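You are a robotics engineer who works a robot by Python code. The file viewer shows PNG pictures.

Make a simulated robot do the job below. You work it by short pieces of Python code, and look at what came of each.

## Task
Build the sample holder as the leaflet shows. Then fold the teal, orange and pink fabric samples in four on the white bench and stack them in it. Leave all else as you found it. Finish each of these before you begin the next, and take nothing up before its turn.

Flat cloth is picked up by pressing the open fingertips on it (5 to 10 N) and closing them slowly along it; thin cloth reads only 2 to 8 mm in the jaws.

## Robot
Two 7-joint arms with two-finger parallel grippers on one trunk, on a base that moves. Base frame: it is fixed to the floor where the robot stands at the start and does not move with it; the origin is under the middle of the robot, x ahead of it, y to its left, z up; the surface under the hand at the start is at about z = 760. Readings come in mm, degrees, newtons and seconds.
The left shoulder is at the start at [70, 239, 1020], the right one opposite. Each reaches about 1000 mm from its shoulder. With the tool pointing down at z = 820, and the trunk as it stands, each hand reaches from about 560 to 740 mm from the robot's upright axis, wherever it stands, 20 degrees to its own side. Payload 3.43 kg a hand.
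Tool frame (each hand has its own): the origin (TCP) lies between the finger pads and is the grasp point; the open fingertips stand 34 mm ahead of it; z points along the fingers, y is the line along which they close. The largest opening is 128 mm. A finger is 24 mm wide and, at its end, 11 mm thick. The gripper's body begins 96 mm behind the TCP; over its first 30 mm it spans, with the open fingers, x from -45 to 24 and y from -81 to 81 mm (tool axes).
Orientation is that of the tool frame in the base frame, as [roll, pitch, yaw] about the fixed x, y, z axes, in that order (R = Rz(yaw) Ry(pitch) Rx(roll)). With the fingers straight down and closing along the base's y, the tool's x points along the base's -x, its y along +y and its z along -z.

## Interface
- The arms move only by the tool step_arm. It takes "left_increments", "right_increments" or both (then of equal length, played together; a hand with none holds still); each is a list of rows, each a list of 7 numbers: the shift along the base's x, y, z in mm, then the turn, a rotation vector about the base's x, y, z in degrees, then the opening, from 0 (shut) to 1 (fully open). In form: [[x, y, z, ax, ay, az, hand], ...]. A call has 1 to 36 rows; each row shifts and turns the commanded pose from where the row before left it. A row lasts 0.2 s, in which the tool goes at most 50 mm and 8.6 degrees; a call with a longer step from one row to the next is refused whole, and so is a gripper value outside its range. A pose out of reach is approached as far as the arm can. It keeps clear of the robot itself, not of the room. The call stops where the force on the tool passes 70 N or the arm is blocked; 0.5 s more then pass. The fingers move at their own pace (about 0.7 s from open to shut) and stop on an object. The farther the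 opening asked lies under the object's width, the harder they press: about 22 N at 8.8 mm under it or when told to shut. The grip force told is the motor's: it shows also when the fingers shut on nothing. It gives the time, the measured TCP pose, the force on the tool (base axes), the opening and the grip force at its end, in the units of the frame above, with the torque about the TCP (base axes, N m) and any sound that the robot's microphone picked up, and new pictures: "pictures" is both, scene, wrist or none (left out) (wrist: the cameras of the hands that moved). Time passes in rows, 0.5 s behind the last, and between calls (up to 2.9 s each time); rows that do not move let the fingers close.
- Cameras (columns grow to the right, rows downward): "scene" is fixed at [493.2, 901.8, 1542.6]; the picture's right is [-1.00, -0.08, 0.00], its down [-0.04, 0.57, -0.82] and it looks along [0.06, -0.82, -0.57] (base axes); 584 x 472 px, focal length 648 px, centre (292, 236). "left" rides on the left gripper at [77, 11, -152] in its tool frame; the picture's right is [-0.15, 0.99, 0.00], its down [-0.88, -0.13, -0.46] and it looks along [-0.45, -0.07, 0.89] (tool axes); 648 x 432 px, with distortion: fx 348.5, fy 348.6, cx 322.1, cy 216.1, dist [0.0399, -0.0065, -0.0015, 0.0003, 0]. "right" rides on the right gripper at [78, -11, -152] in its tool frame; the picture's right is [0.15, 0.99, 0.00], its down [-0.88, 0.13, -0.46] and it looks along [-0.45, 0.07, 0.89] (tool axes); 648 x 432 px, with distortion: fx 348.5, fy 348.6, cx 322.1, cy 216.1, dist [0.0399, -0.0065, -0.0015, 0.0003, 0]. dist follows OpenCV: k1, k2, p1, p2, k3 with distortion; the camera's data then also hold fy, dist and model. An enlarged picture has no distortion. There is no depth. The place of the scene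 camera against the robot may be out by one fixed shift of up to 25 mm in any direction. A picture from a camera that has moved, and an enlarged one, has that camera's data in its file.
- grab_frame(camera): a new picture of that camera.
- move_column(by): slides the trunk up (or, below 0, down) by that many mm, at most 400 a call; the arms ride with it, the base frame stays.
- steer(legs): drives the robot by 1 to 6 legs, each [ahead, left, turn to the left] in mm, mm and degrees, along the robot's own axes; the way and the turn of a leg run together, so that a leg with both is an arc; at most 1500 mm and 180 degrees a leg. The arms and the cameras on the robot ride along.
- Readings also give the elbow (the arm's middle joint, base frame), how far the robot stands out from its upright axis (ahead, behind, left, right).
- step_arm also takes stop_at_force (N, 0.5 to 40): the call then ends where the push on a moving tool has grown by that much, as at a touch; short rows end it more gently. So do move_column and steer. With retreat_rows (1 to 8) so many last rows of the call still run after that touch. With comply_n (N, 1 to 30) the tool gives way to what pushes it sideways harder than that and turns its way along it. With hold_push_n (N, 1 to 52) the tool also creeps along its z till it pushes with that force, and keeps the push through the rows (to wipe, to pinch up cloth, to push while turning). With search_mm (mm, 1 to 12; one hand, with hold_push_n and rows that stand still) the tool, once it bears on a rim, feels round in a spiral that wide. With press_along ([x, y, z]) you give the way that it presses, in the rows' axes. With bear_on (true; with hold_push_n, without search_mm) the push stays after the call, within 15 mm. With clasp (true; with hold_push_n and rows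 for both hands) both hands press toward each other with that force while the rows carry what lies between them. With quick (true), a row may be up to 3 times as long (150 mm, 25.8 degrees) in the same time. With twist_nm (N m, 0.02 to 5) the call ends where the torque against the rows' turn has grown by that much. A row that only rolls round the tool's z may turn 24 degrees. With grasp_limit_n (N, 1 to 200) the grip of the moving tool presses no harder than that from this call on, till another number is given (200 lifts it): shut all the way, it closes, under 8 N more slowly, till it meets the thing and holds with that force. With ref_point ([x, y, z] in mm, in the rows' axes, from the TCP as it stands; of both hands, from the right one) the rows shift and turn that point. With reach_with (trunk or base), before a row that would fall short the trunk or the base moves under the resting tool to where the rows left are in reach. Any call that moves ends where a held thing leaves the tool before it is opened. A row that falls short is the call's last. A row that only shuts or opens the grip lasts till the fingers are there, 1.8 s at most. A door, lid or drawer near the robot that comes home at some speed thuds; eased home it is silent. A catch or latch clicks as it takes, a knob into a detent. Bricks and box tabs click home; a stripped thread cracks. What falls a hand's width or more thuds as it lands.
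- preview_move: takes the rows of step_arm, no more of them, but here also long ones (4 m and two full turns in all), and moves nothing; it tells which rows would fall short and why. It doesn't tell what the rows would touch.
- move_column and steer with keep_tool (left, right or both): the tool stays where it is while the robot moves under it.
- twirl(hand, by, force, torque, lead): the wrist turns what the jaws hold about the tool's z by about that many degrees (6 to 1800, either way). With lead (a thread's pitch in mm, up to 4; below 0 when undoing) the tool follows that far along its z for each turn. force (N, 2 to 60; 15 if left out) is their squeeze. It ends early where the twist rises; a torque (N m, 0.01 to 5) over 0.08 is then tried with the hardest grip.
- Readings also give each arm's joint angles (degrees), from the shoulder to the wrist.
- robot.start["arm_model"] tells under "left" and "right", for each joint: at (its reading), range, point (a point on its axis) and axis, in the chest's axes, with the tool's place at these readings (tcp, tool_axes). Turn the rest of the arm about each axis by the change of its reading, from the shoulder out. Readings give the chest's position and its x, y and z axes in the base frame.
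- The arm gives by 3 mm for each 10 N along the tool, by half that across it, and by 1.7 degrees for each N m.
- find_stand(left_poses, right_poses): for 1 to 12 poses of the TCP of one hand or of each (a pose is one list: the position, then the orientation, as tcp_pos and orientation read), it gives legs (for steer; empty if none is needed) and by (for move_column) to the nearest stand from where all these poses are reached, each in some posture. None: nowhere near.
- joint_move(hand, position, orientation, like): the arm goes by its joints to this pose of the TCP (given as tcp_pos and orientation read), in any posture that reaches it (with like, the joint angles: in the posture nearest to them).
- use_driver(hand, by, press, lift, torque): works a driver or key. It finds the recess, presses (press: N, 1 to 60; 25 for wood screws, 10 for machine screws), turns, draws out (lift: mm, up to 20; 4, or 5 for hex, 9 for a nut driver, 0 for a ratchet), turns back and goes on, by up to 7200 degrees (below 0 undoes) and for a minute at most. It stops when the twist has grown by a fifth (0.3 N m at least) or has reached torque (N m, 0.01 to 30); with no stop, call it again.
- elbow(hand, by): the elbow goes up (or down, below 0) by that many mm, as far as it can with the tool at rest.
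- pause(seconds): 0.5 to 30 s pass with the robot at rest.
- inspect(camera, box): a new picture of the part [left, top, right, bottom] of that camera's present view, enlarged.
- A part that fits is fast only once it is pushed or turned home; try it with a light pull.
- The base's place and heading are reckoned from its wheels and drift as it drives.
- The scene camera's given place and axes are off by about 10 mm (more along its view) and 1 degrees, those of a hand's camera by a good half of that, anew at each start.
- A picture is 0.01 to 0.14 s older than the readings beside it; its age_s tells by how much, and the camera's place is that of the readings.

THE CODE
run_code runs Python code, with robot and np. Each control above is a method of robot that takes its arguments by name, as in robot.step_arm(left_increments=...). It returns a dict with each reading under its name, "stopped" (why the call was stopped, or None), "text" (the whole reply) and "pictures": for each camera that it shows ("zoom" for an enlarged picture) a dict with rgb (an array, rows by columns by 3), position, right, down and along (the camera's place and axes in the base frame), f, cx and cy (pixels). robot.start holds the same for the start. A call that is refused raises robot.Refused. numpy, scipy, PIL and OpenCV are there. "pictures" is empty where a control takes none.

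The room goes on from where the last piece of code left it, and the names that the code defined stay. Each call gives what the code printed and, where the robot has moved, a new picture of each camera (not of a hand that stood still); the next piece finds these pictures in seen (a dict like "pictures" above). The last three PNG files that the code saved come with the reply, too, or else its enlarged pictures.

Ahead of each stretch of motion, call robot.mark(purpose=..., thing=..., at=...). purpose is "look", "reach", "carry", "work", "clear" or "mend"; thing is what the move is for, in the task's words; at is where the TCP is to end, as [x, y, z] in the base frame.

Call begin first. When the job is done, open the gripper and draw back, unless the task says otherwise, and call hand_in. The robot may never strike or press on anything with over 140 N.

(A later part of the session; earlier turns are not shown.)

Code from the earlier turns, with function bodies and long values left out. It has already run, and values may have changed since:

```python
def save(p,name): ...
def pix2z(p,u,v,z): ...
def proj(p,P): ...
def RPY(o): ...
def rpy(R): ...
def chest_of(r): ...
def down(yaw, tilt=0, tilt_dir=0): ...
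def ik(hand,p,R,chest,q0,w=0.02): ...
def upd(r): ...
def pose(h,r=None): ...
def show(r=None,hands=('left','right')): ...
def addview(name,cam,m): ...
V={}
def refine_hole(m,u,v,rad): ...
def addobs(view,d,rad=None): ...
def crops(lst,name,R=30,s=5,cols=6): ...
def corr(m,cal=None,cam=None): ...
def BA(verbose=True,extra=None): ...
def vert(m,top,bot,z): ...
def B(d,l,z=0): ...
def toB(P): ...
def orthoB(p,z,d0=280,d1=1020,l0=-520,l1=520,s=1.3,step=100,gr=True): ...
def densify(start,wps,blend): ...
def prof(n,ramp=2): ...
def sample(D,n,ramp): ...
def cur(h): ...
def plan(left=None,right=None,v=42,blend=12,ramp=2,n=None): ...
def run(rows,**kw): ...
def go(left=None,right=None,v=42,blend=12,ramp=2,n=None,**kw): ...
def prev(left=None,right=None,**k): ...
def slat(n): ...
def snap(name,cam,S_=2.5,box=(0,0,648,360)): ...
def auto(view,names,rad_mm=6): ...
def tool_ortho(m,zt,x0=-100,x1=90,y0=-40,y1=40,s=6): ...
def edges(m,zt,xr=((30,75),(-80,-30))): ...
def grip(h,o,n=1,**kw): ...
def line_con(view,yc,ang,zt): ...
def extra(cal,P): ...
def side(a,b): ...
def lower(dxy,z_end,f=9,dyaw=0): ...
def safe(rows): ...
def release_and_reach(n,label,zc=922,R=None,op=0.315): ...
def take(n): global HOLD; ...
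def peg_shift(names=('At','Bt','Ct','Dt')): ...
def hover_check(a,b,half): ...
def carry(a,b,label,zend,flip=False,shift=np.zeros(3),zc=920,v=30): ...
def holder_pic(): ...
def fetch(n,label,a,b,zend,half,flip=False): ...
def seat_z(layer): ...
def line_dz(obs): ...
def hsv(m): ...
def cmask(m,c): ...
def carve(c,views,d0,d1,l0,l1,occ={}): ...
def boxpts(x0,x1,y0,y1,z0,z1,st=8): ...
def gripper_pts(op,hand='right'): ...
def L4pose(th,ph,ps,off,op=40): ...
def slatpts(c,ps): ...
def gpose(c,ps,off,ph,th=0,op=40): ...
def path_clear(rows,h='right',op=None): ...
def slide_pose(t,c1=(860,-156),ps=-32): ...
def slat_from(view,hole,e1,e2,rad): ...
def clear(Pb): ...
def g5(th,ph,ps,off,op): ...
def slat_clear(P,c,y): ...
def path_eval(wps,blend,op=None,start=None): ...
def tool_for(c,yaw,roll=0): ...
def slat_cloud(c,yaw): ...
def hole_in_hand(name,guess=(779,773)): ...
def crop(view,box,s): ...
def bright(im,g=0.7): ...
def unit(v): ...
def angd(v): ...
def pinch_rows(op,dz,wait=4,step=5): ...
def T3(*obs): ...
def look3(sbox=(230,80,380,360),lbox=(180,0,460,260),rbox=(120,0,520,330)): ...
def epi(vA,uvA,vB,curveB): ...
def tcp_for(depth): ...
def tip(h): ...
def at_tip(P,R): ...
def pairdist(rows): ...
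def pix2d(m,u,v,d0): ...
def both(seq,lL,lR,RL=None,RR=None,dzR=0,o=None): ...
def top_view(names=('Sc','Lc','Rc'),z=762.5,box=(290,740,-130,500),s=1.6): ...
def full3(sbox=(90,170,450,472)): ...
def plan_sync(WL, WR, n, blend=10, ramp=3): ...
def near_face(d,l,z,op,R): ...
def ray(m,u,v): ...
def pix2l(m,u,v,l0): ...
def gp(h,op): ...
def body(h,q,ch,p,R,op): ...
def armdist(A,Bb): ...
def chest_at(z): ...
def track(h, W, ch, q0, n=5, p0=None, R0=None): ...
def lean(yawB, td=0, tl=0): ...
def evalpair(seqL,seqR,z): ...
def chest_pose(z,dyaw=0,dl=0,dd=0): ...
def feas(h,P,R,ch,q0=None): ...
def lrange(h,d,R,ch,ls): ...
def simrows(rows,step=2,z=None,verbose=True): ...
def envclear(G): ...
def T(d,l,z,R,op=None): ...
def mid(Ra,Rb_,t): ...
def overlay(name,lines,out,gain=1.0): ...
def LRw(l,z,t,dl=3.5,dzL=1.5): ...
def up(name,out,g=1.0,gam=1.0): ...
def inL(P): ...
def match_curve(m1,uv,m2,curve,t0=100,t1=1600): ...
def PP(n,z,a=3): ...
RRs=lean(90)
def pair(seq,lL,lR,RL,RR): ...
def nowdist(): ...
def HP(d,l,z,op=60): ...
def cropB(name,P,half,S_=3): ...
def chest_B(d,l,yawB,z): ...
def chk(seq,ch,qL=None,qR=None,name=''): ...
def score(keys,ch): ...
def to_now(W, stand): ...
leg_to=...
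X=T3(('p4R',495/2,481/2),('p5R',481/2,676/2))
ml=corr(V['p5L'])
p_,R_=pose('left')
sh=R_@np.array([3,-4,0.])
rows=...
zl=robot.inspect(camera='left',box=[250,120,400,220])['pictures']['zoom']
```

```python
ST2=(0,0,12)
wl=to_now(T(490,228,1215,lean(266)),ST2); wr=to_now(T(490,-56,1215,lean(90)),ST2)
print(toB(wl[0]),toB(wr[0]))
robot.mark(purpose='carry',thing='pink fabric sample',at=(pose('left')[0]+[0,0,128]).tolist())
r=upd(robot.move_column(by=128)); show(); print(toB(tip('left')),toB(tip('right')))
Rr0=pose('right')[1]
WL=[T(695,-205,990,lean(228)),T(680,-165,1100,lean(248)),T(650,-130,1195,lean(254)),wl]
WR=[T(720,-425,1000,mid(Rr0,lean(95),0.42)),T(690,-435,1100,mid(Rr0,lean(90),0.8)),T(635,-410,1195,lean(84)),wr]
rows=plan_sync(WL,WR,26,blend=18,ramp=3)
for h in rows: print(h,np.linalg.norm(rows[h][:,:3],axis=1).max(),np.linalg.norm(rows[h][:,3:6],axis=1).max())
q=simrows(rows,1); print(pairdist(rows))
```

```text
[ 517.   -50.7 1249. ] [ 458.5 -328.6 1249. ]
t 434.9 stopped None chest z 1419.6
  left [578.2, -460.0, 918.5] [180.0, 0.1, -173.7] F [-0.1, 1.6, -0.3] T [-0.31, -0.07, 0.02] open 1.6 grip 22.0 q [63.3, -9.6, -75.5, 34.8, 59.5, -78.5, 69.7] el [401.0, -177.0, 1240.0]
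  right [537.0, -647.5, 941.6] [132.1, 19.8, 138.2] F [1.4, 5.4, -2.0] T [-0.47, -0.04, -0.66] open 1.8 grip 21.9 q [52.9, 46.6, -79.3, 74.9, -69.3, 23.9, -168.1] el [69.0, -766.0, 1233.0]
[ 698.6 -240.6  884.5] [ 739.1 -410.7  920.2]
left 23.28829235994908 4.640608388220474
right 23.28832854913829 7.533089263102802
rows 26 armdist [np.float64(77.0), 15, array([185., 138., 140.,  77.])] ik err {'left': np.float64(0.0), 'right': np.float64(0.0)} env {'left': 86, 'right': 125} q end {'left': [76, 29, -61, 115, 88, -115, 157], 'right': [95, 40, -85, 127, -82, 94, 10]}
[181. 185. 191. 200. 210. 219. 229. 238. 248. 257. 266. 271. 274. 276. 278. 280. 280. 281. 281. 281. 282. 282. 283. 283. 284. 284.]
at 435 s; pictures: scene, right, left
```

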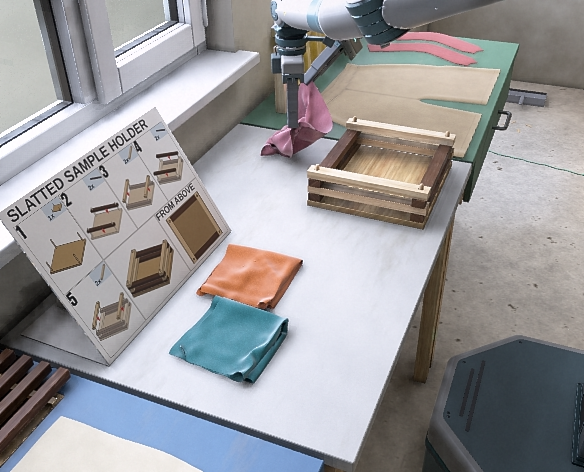

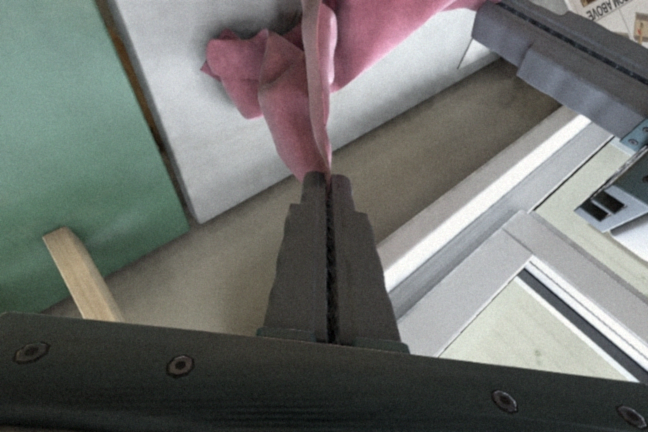

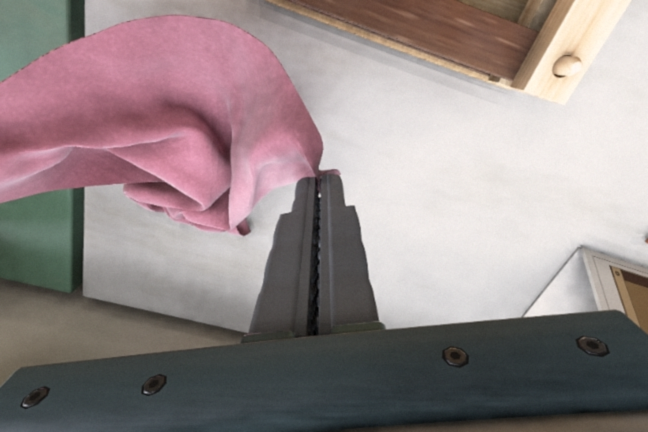

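```python
if safe(rows):
    robot.mark(purpose='carry',thing='pink fabric sample',at=wl[0].tolist())
    run(rows); show(); print(toB(tip('left')),toB(tip('right')))
```

```text
t 441.5 stopped None chest z 1416.9
  left [469.8, -220.1, 1249.9] [179.9, -0.2, -125.6] F [-0.2, 4.4, -0.5] T [-0.83, -0.15, 0.08] open 1.6 grip 22.0 q [92.3, 33.0, -81.4, 115.3, 96.0, -97.9, 156.5] el [503.0, 115.0, 1438.0]
  right [322.7, -462.4, 1249.8] [179.7, 0.3, 58.7] F [-4.1, 1.9, -2.5] T [-0.41, -0.71, -0.04] open 1.8 grip 21.5 q [100.4, 40.3, -90.2, 127.7, -80.2, 90.7, 9.4] el [161.0, -759.0, 1480.0]
[ 516.2  -50.8 1215.9] [ 458.7 -328.4 1215.8]
at 442 s; pictures: scene, right, left
```

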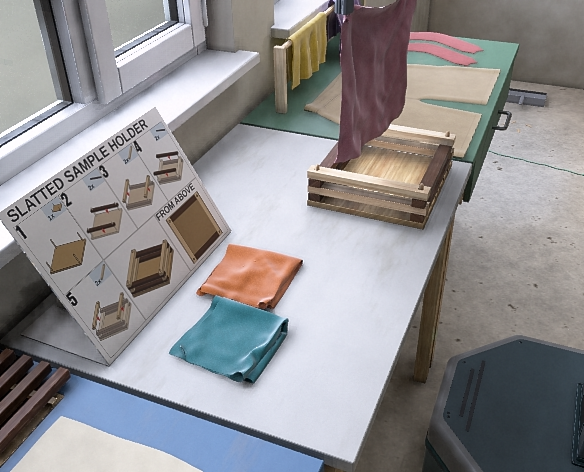

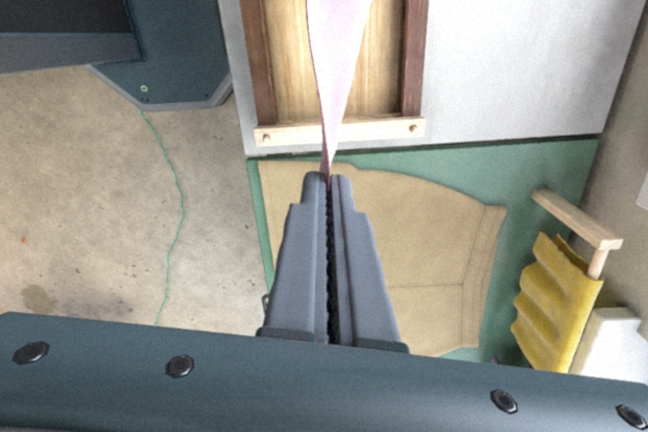

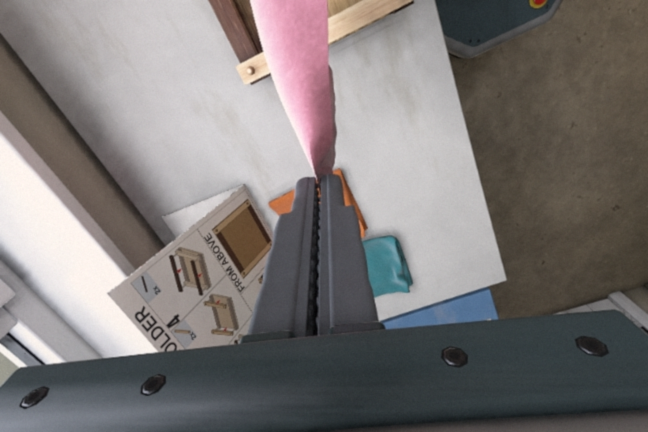

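```python
robot.mark(purpose='carry',thing='pink fabric sample',at=T(490,228,1215,lean(266))[0].tolist())
leg=leg_to(ST2); print(leg)
r=upd(robot.steer(legs=[leg])); show(); print(r['robot x, y, heading']); print(toB(tip('left')),toB(tip('right')))
```

```text
[27.67740292398023, 171.11828989231986, 11.899999999999999]
t 443.7 stopped None chest z 1416.9
  left [538.5, 55.9, 1249.4] [179.9, -0.4, -113.4] F [-0.6, 4.0, -0.7] T [-0.72, -0.23, 0.09] open 1.6 grip 22.3 q [92.3, 33.1, -81.4, 115.3, 96.0, -97.9, 156.5] el [500.0, 388.0, 1437.0]
  right [445.1, -212.0, 1250.3] [179.9, 0.3, 70.8] F [-4.3, 1.0, -2.3] T [-0.25, -0.77, -0.1] open 1.8 grip 22.3 q [100.4, 40.3, -90.1, 127.6, -79.9, 90.7, 9.4] el [349.0, -538.0, 1480.0]
[2.8, 5.0, -7.0]
[ 488.9  232.2 1215.4] [ 490.4  -51.4 1216.3]
at 444 s; pictures: scene, right, left
```

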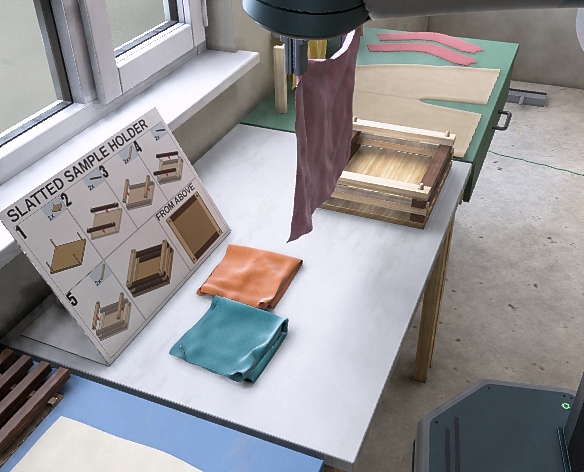

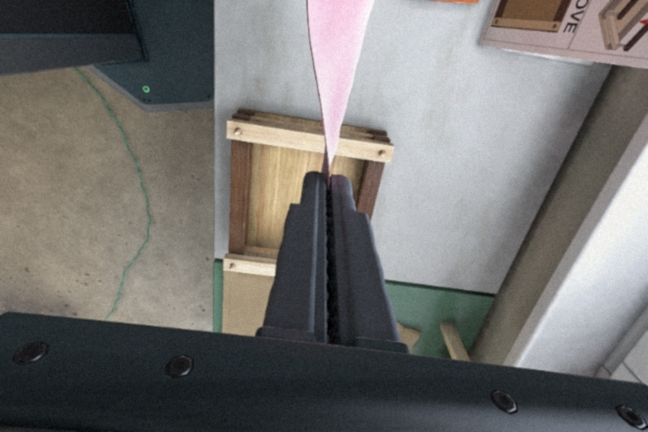

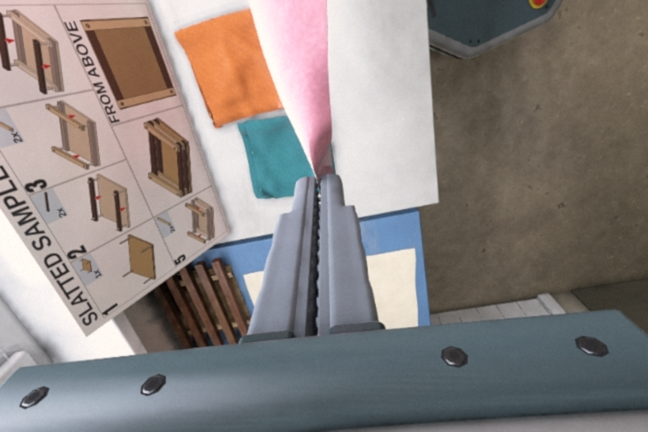

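```python
full3((150,20,480,400)); save(V['Sc'],'a.png'); save(V['Lc'],'b.png'); save(V['Rc'],'c.png')
```

```text
at 446 s; pictures: a.png, b.png, c.png
```

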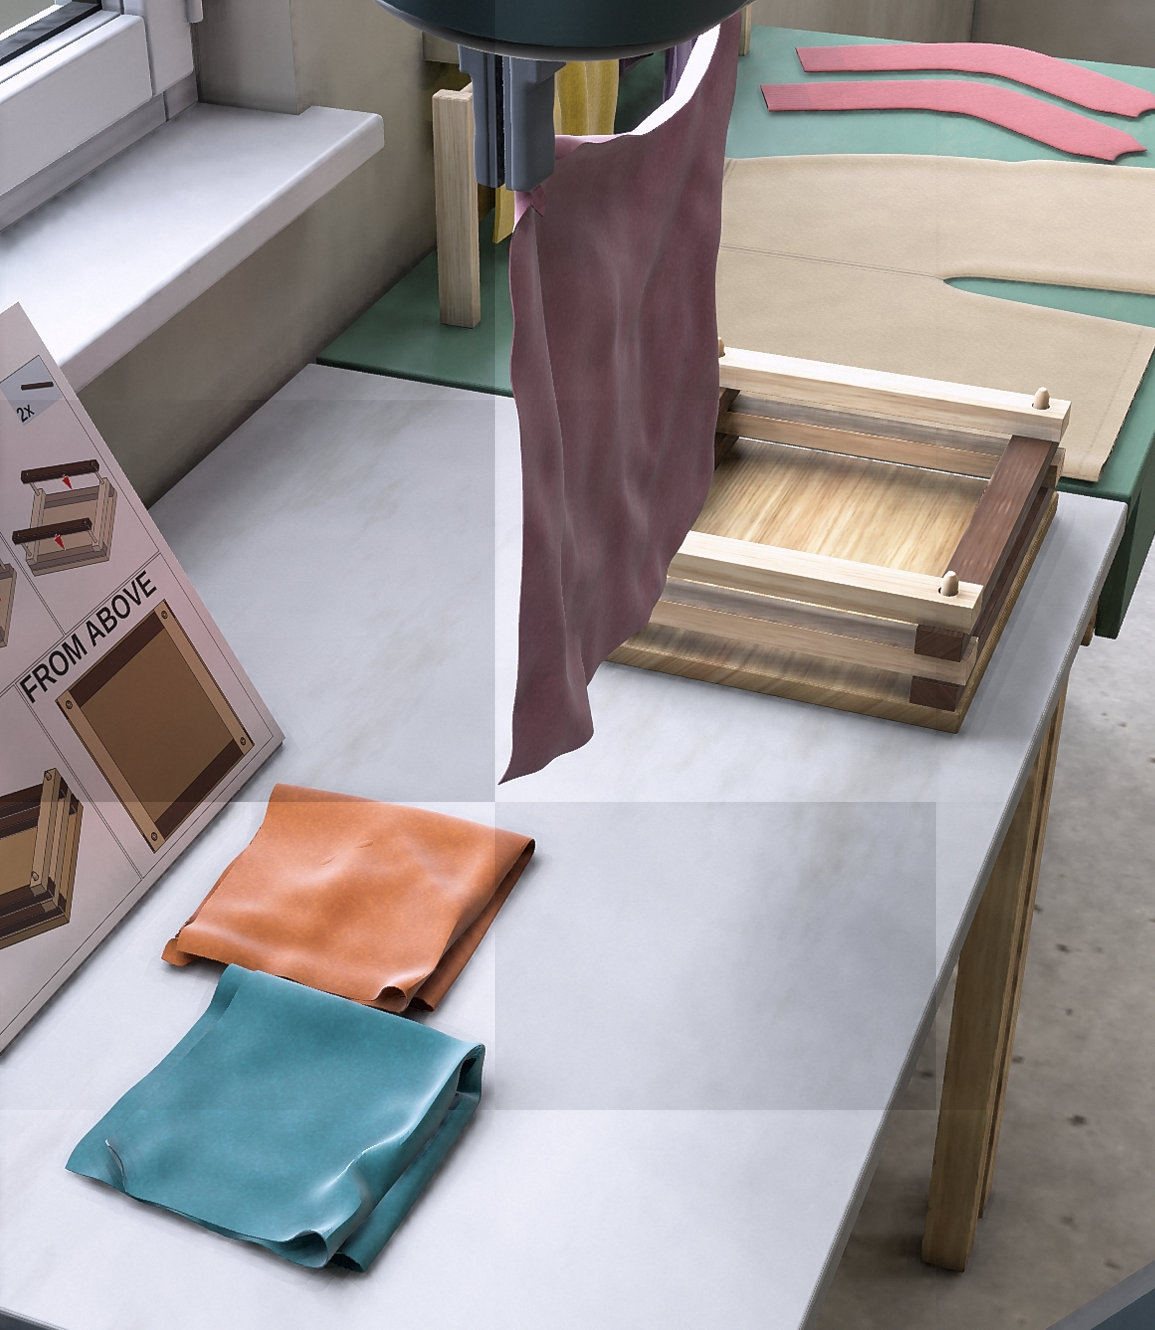

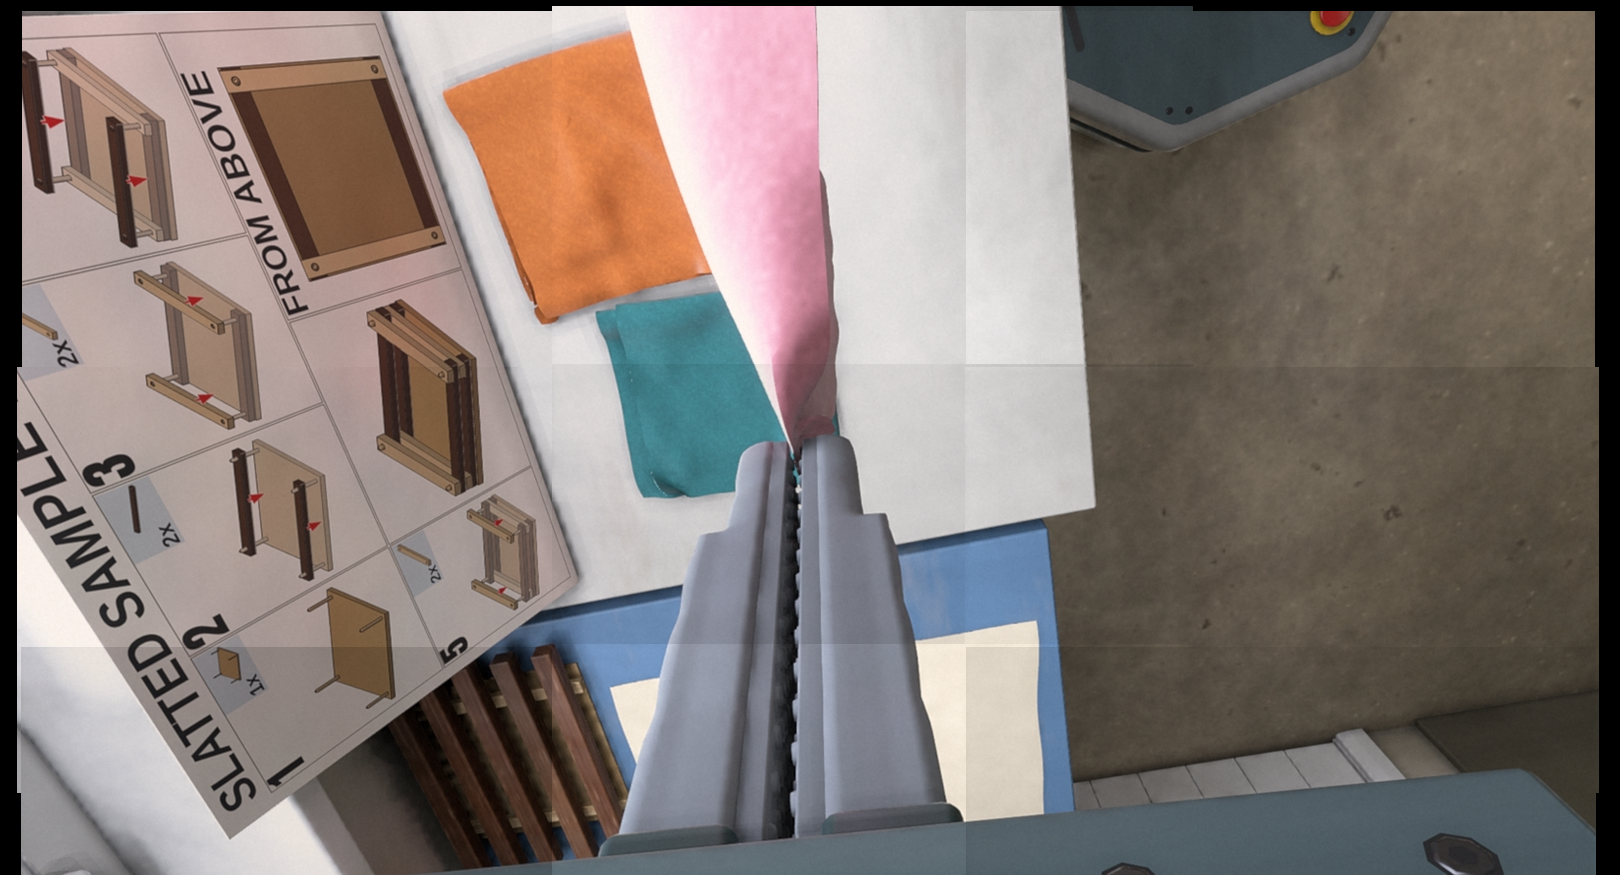

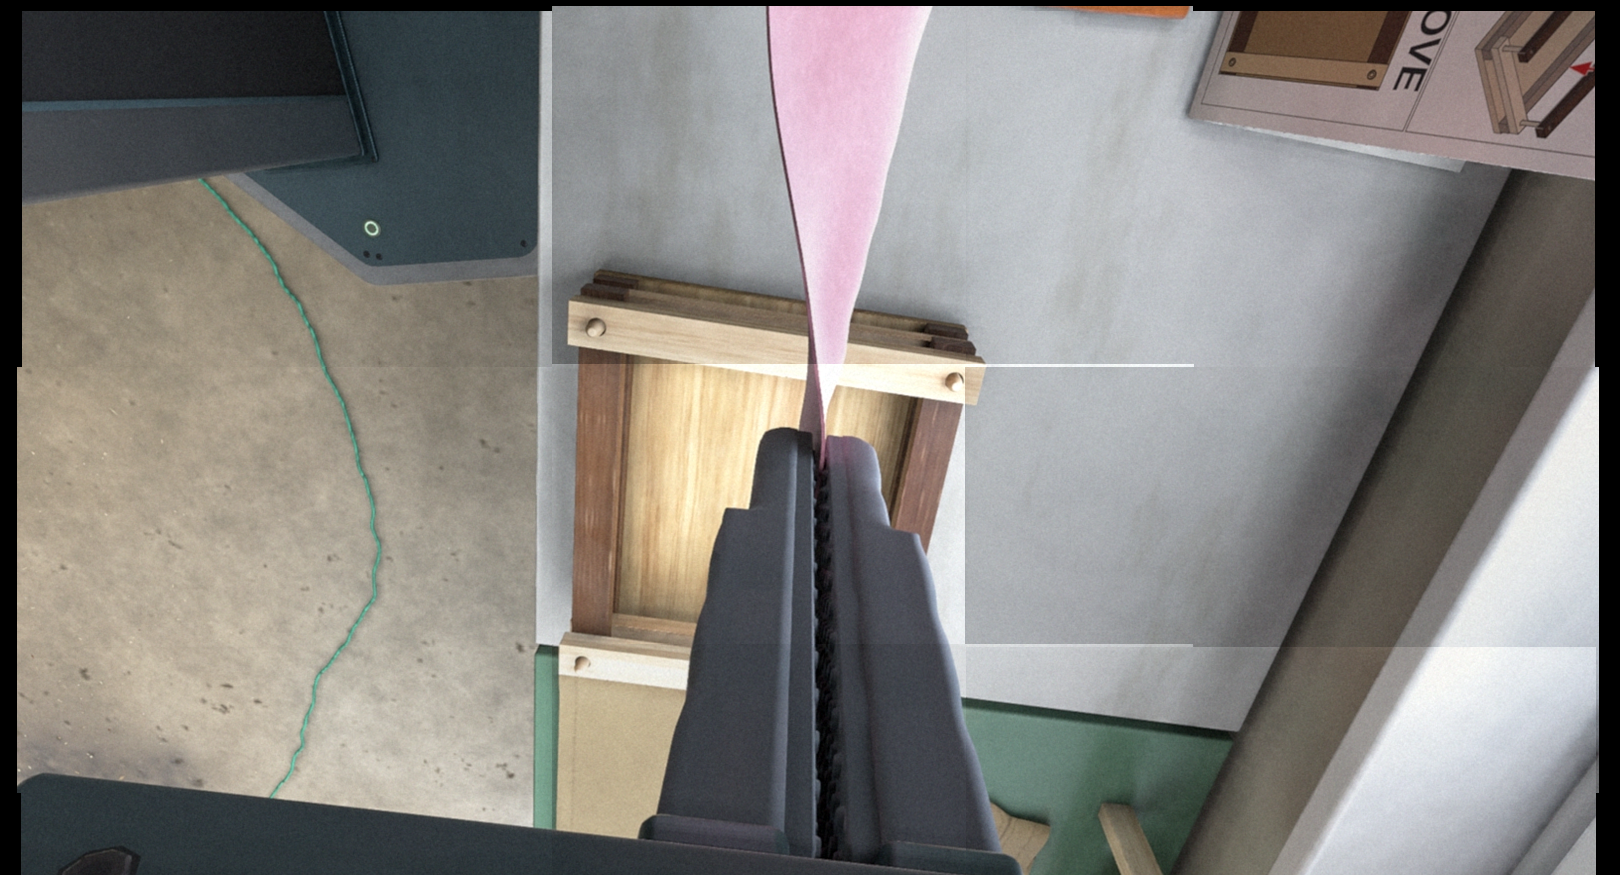

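```python
mr=corr(V['Rc']); ms=corr(V['Sc']); ml=corr(V['Lc'])
for a_,b_ in (((594,329),(950,573)),((580,666),(1042,389))): print(np.round(toB(pix2z(mr,*a_,862)),1),np.round(toB(pix2z(ms,*b_,862)),1))
print(np.round(toB(pix2z(mr,957,384,862)),1))
print('orange far right',np.round(toB(pix2z(ml,444,91,765)),1),np.round(toB(pix2z(ms,274,787,765)),1))
print('teal far left',np.round(toB(pix2z(ml,642,496,762)),1),np.round(toB(pix2z(ms,66,1168,762)),1))
print('bench corner',np.round(toB(pix2z(ml,1094,506,761)),1))
for l_ in (230,243): print('bottom left',pix2l(ms,499,784,l_))
for l_ in (-60,-50): print('bottom right',pix2l(ms,680,545,l_),pix2l(ms,713,480,l_))
print('tips',np.round(proj(ms,tip('left'))),np.round(proj(ms,tip('right'))))
cS=np.array([[556,136],[600,135],[635,134],[660,105],[685,80],[695,40]])
for uv in ((800,300),(785,200),(770,80),(768,10)): print('top edge from right cam',match_curve(mr,np.array(uv),ms,np.array([[635,134],[670,118],[700,85],[715,50],[722,25],[745,-60]]),120,400))
for uv in ((775,400),(745,320),(700,230),(660,130),(628,10)): print('top edge from left cam',match_curve(ml,np.array(uv),ms,cS,120,400))
```

```text
[ 367.6 -126.7  862. ] [ 366.  -130.8  862. ]
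[ 368.1 -381.5  862. ] [ 367.2 -390.   862. ]
[ 596.  -126.4  862. ]
orange far right [701.4  98.2 765. ] [705.6  90.3 765. ]
teal far left [658.6 402.6 762. ] [655.6 400.3 762. ]
bench corner [303.3 485.9 761. ]
bottom left [499.2 230.  916.7]
bottom left [493.4 243.  927. ]
bottom right [509.5 -60.  888.9] [491.2 -60.  934.9]
bottom right [506.2 -50.  895. ] [488.  -50.  940.5]
tips [507. 182.] [730. -22.]
top edge from right cam (array([ 482.3,  -18.3, 1205.3]), np.float64(0.4))
top edge from right cam (array([ 476.2,    1.9, 1210.7]), np.float64(0.5))
top edge from right cam (array([ 470.6,   22.5, 1214.3]), np.float64(0.3))
top edge from right cam (array([ 468.6,   33.6, 1211.3]), np.float64(0.1))
top edge from left cam (array([ 489.4,  205.2, 1226.7]), np.float64(25.0))
top edge from left cam (array([ 492.4,  189.1, 1219.9]), np.float64(16.4))
top edge from left cam (array([ 498. ,  170.6, 1212.7]), np.float64(11.9))
top edge from left cam (array([ 502.2,  150.8, 1204.8]), np.float64(3.2))
top edge from left cam (array([ 503.7,  128.3, 1196.7]), np.float64(0.5))
at 446 s; pictures: none, as the robot has not moved
```

```python
RLp=lean(264); lL,lR=234,-58
WL,WR=pair([(486,1150),(479,1076),(446,1023),(400,978)],lL,lR,RLp,RRs)
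rows=plan_sync(WL,WR,17,blend=8,ramp=3)
simrows(rows,2)
if safe(rows):
    robot.mark(purpose='work',thing='pink fabric sample',at=WL[-1][0].tolist())
    run(rows); show(); print(toB(tip('left')),toB(tip('right')))
```

```text
rows 17 armdist [np.float64(80.0), 0, array([189., 143., 142.,  80.])] ik err {'left': np.float64(0.0), 'right': np.float64(0.0)} env {'left': 362, 'right': 128} q end {'left': [70, 37, -96, 126, 67, -85, 162], 'right': [74, 38, -106, 135, -117, 82, 24]}
t 450.1 stopped None chest z 1416.8
  left [454.3, 84.5, 1012.9] [180.0, 0.2, -115.5] F [-1.2, 3.9, -0.9] T [-0.72, -0.35, 0.09] open 1.6 grip 22.3 q [69.7, 37.4, -95.3, 126.2, 66.3, -85.8, 162.1] el [464.0, 420.0, 1289.0]
  right [356.6, -190.9, 1012.5] [-179.9, -0.3, 70.7] F [-4.9, 0.8, -2.8] T [-0.19, -0.85, -0.09] open 1.8 grip 22.0 q [74.4, 37.7, -106.0, 136.0, -117.4, 81.7, 24.3] el [351.0, -524.0, 1312.0]
[400.  231.4 978.9] [399.8 -60.7 978.5]
at 450 s; pictures: scene, right, left
```

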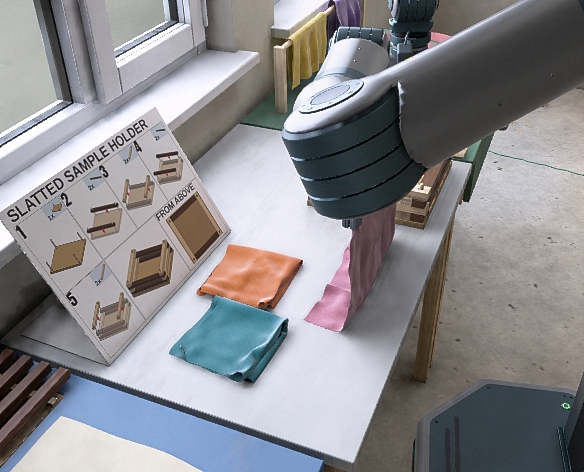

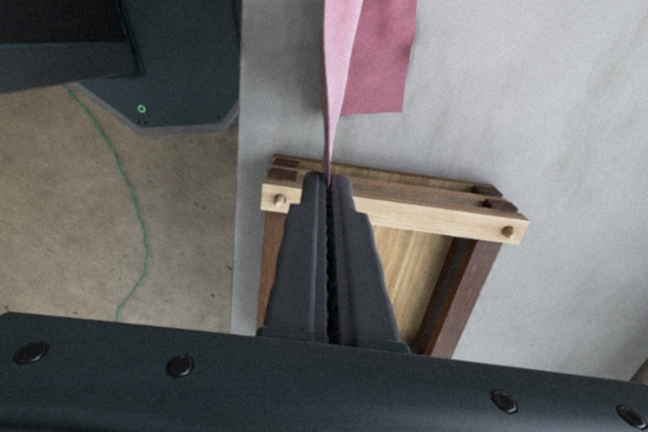

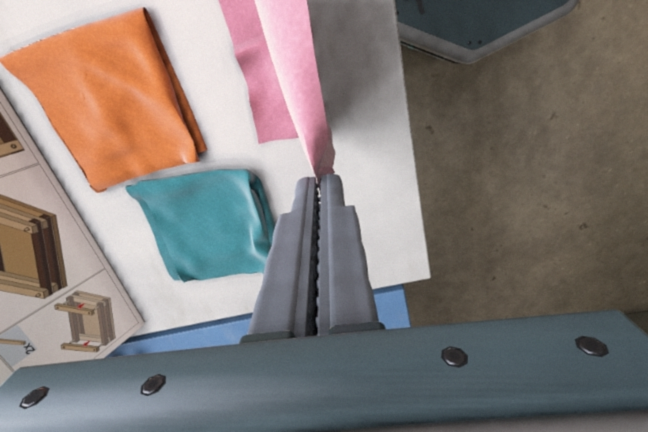

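```python
full3((200,100,460,400)); save(V['Sc'],'a.png'); save(V['Lc'],'b.png'); save(V['Rc'],'c.png')
```

```text
at 451 s; pictures: a.png, b.png, c.png
```

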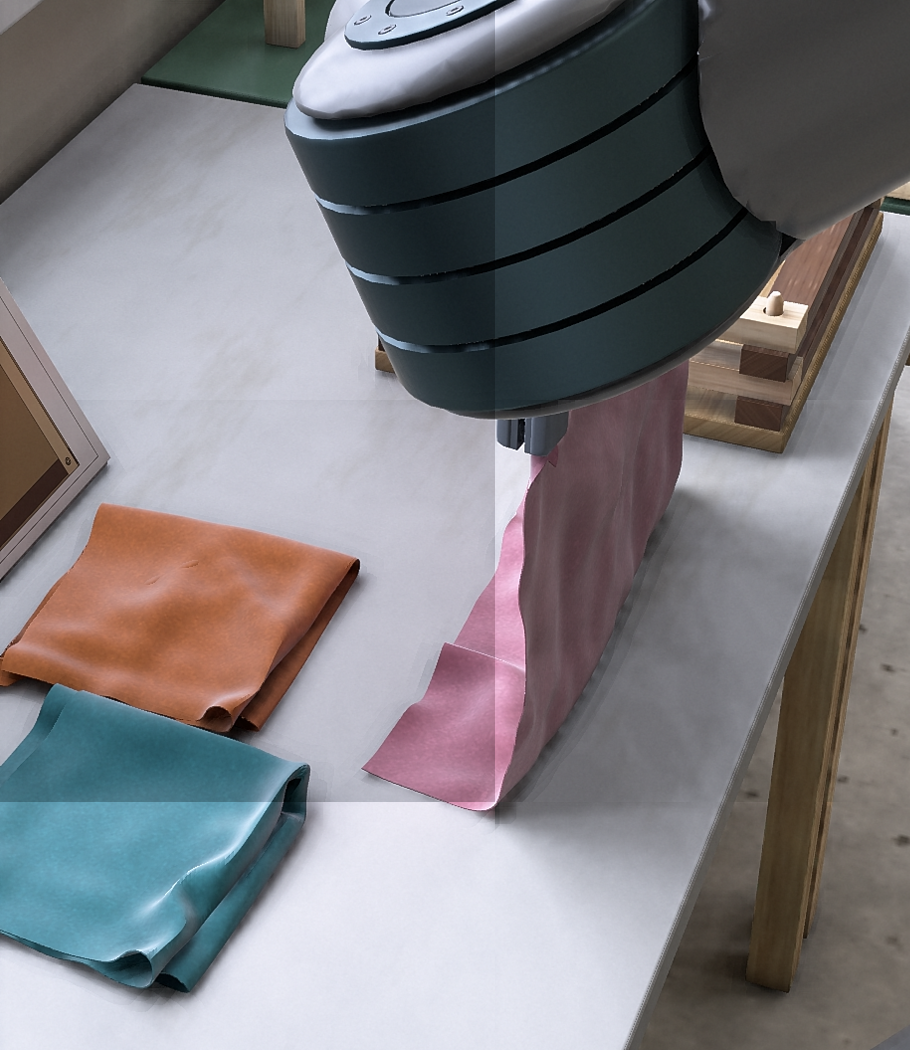

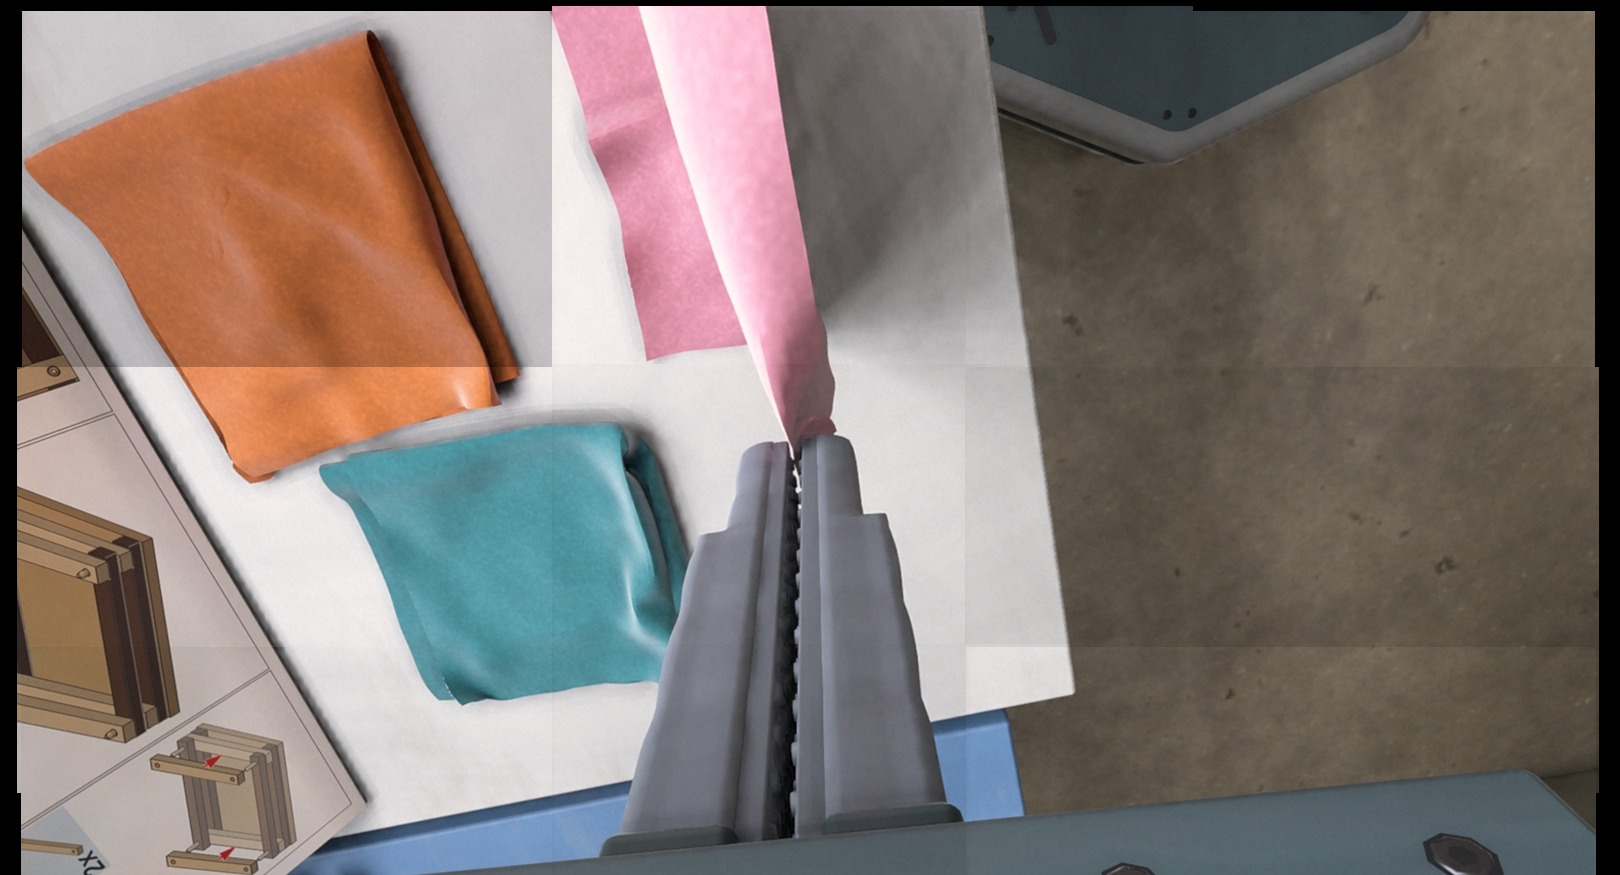

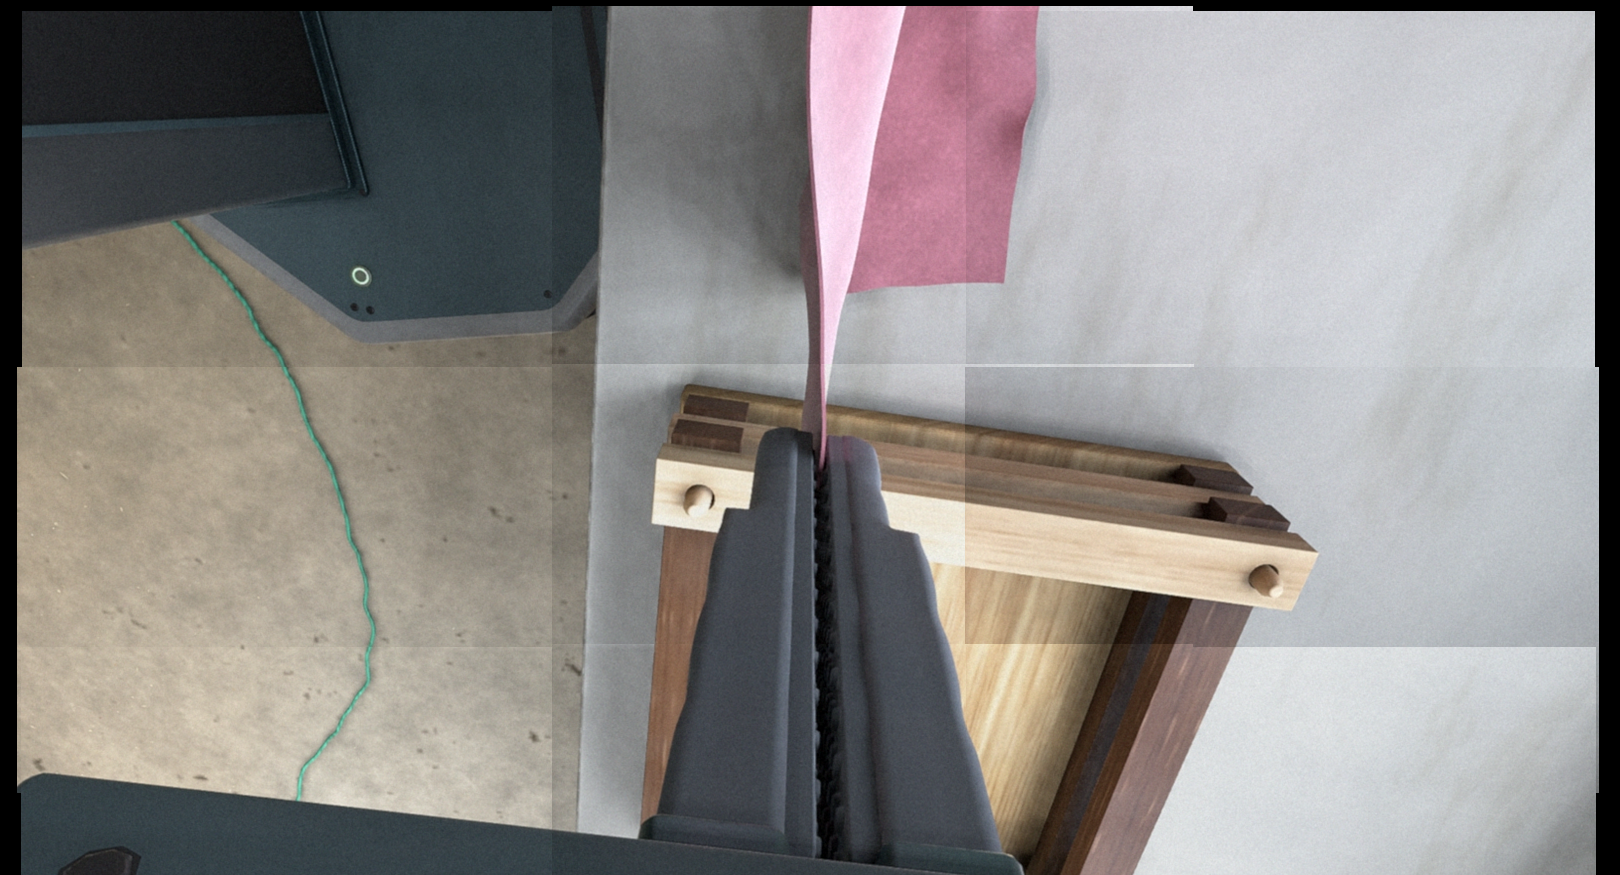

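```python
mr=corr(V['Rc']); ms=corr(V['Sc']); ml=corr(V['Lc'])
print('far left',np.round(toB(pix2z(ml,647,360,762)),1),np.round(toB(pix2z(ms,362,769,762)),1)); T3(('Lc',647,360),('Sc',362,769))
for uv in ((745,344),(622,230),(588,140),(555,10)): print(np.round(toB(pix2z(ml,*uv,762)),1))
T3(('Lc',588,140),('Sc',443,643))
print('far right',np.round(toB(pix2z(mr,1004,283,762)),1))
for uv in ((850,293),(1022,140),(1036,80),(1038,10)): print(np.round(toB(pix2z(mr,*uv,762)),1))
print('teal AB'); T3(('Lc',618,424),('Sc',305,765))
print('bottom curve',np.round(toB(pix2z(ms,485,810,764)),1))
print('holder left face',np.round(toB(pix2z(mr,686,385,775)),1),np.round(toB(pix2z(mr,1232,462,775)),1),np.round(toB(pix2z(mr,657,459,851)),1),np.round(toB(pix2z(mr,1318,551,851)),1))
print('bench edge',np.round(toB(pix2z(mr,603,100,761)),1),np.round(toB(pix2z(ml,1000,130,761)),1))
```

```text
far left [478.9 244.  762. ] [477.7 238.4 762. ]
[476.8 242.8 766.5] err [1. 1.]
[432.1 247.7 762. ]
[471.  186.1 762. ]
[472.9 148.5 762. ]
[469.2 101.1 762. ]
[468.4 148.6 779. ] err [0.6 0.6]
far right [483.9 -44.3 762. ]
[417. -59. 762.]
[476.6  13.1 762. ]
[476.4  35.3 762. ]
[470.7  58.9 762. ]
teal AB
[497.  265.3 780.9] err [0. 0.]
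bottom curve [409.1 245.2 764. ]
holder left face [ 349.6 -108.4  775. ] [ 607.8 -106.1  775. ] [ 348.9 -114.7  851. ] [ 612.1 -113.3  851. ]
bench edge [303.7   1.5 761. ] [303.8 186.3 761. ]
at 451 s; pictures: none, as the robot has not moved
```

```python
RLq=lean(262)
WL=[T(316,235,892,RLq),T(320,238,872,RLq),T(385,247,836,lean(265)),T(432,254,790,lean(268)),T(444,255,774,lean(269))]
WR=[T(318,-57,894,RRs),T(324,-53,874,RRs),T(394,-39,838,lean(90,10)),T(450,-28,790,lean(90,22)),T(463,-26,777,lean(90,25))]
rows=plan_sync(WL,WR,24,blend=8,ramp=3)
simrows(rows,1); print(pairdist(rows))
if safe(rows):
    robot.mark(purpose='work',thing='pink fabric sample',at=WL[-1][0].tolist())
    run(rows); show(); print(toB(tip('left')),toB(tip('right')))
```

```text
rows 24 armdist [np.float64(83.0), 14, array([195., 144., 151.,  83.])] ik err {'left': np.float64(0.0), 'right': np.float64(0.0)} env {'left': 235, 'right': 45} q end {'left': [55, 32, -101, 96, 55, -67, 151], 'right': [59, 25, -104, 79, -90, 68, -25]}
[292. 292. 292. 292. 292. 292. 292. 292. 292. 291. 291. 290. 289. 288. 287. 286. 285. 285. 284. 283. 283. 282. 282. 282.]
t 456.0 stopped None chest z 1417.5
  left [503.3, 92.4, 807.6] [-179.8, 0.0, -110.8] F [-1.2, 3.7, -0.5] T [-0.68, -0.32, 0.09] open 1.6 grip 22.4 q [54.9, 32.1, -100.5, 96.8, 53.9, -66.9, 151.6] el [431.0, 390.0, 1194.0]
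  right [441.0, -183.9, 807.5] [-155.4, 0.3, 70.2] F [-5.5, -1.1, -1.7] T [0.11, -0.77, -0.24] open 1.8 grip 21.8 q [59.9, 25.5, -105.9, 80.7, -89.7, 66.7, -22.9] el [361.0, -443.0, 1209.0]
[443.7 255.1 773.6] [462.9 -26.2 776.6]
at 456 s; pictures: scene, right, left
```

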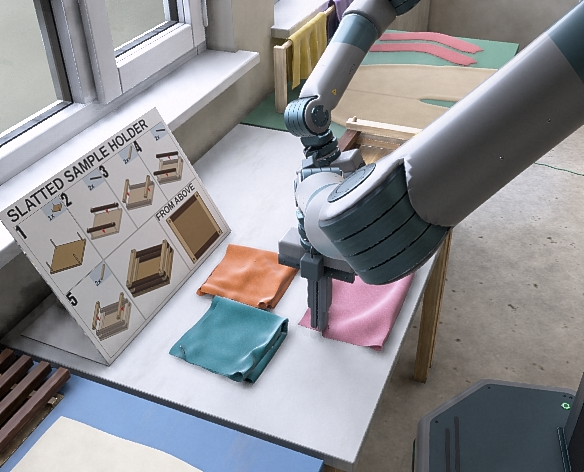

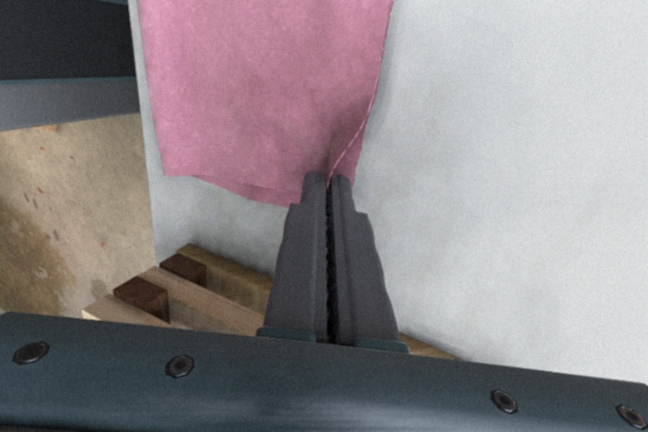

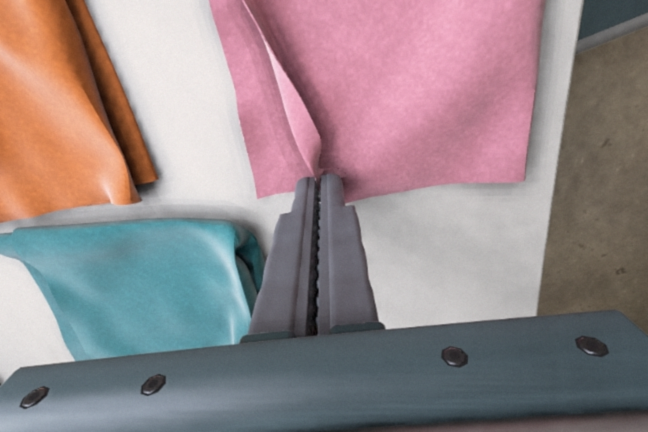

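```python
full3((260,170,440,380)); save(V['Sc'],'a.png'); save(V['Lc'],'b.png'); save(V['Rc'],'c.png')
```

```text
at 456 s; pictures: a.png, b.png, c.png
```

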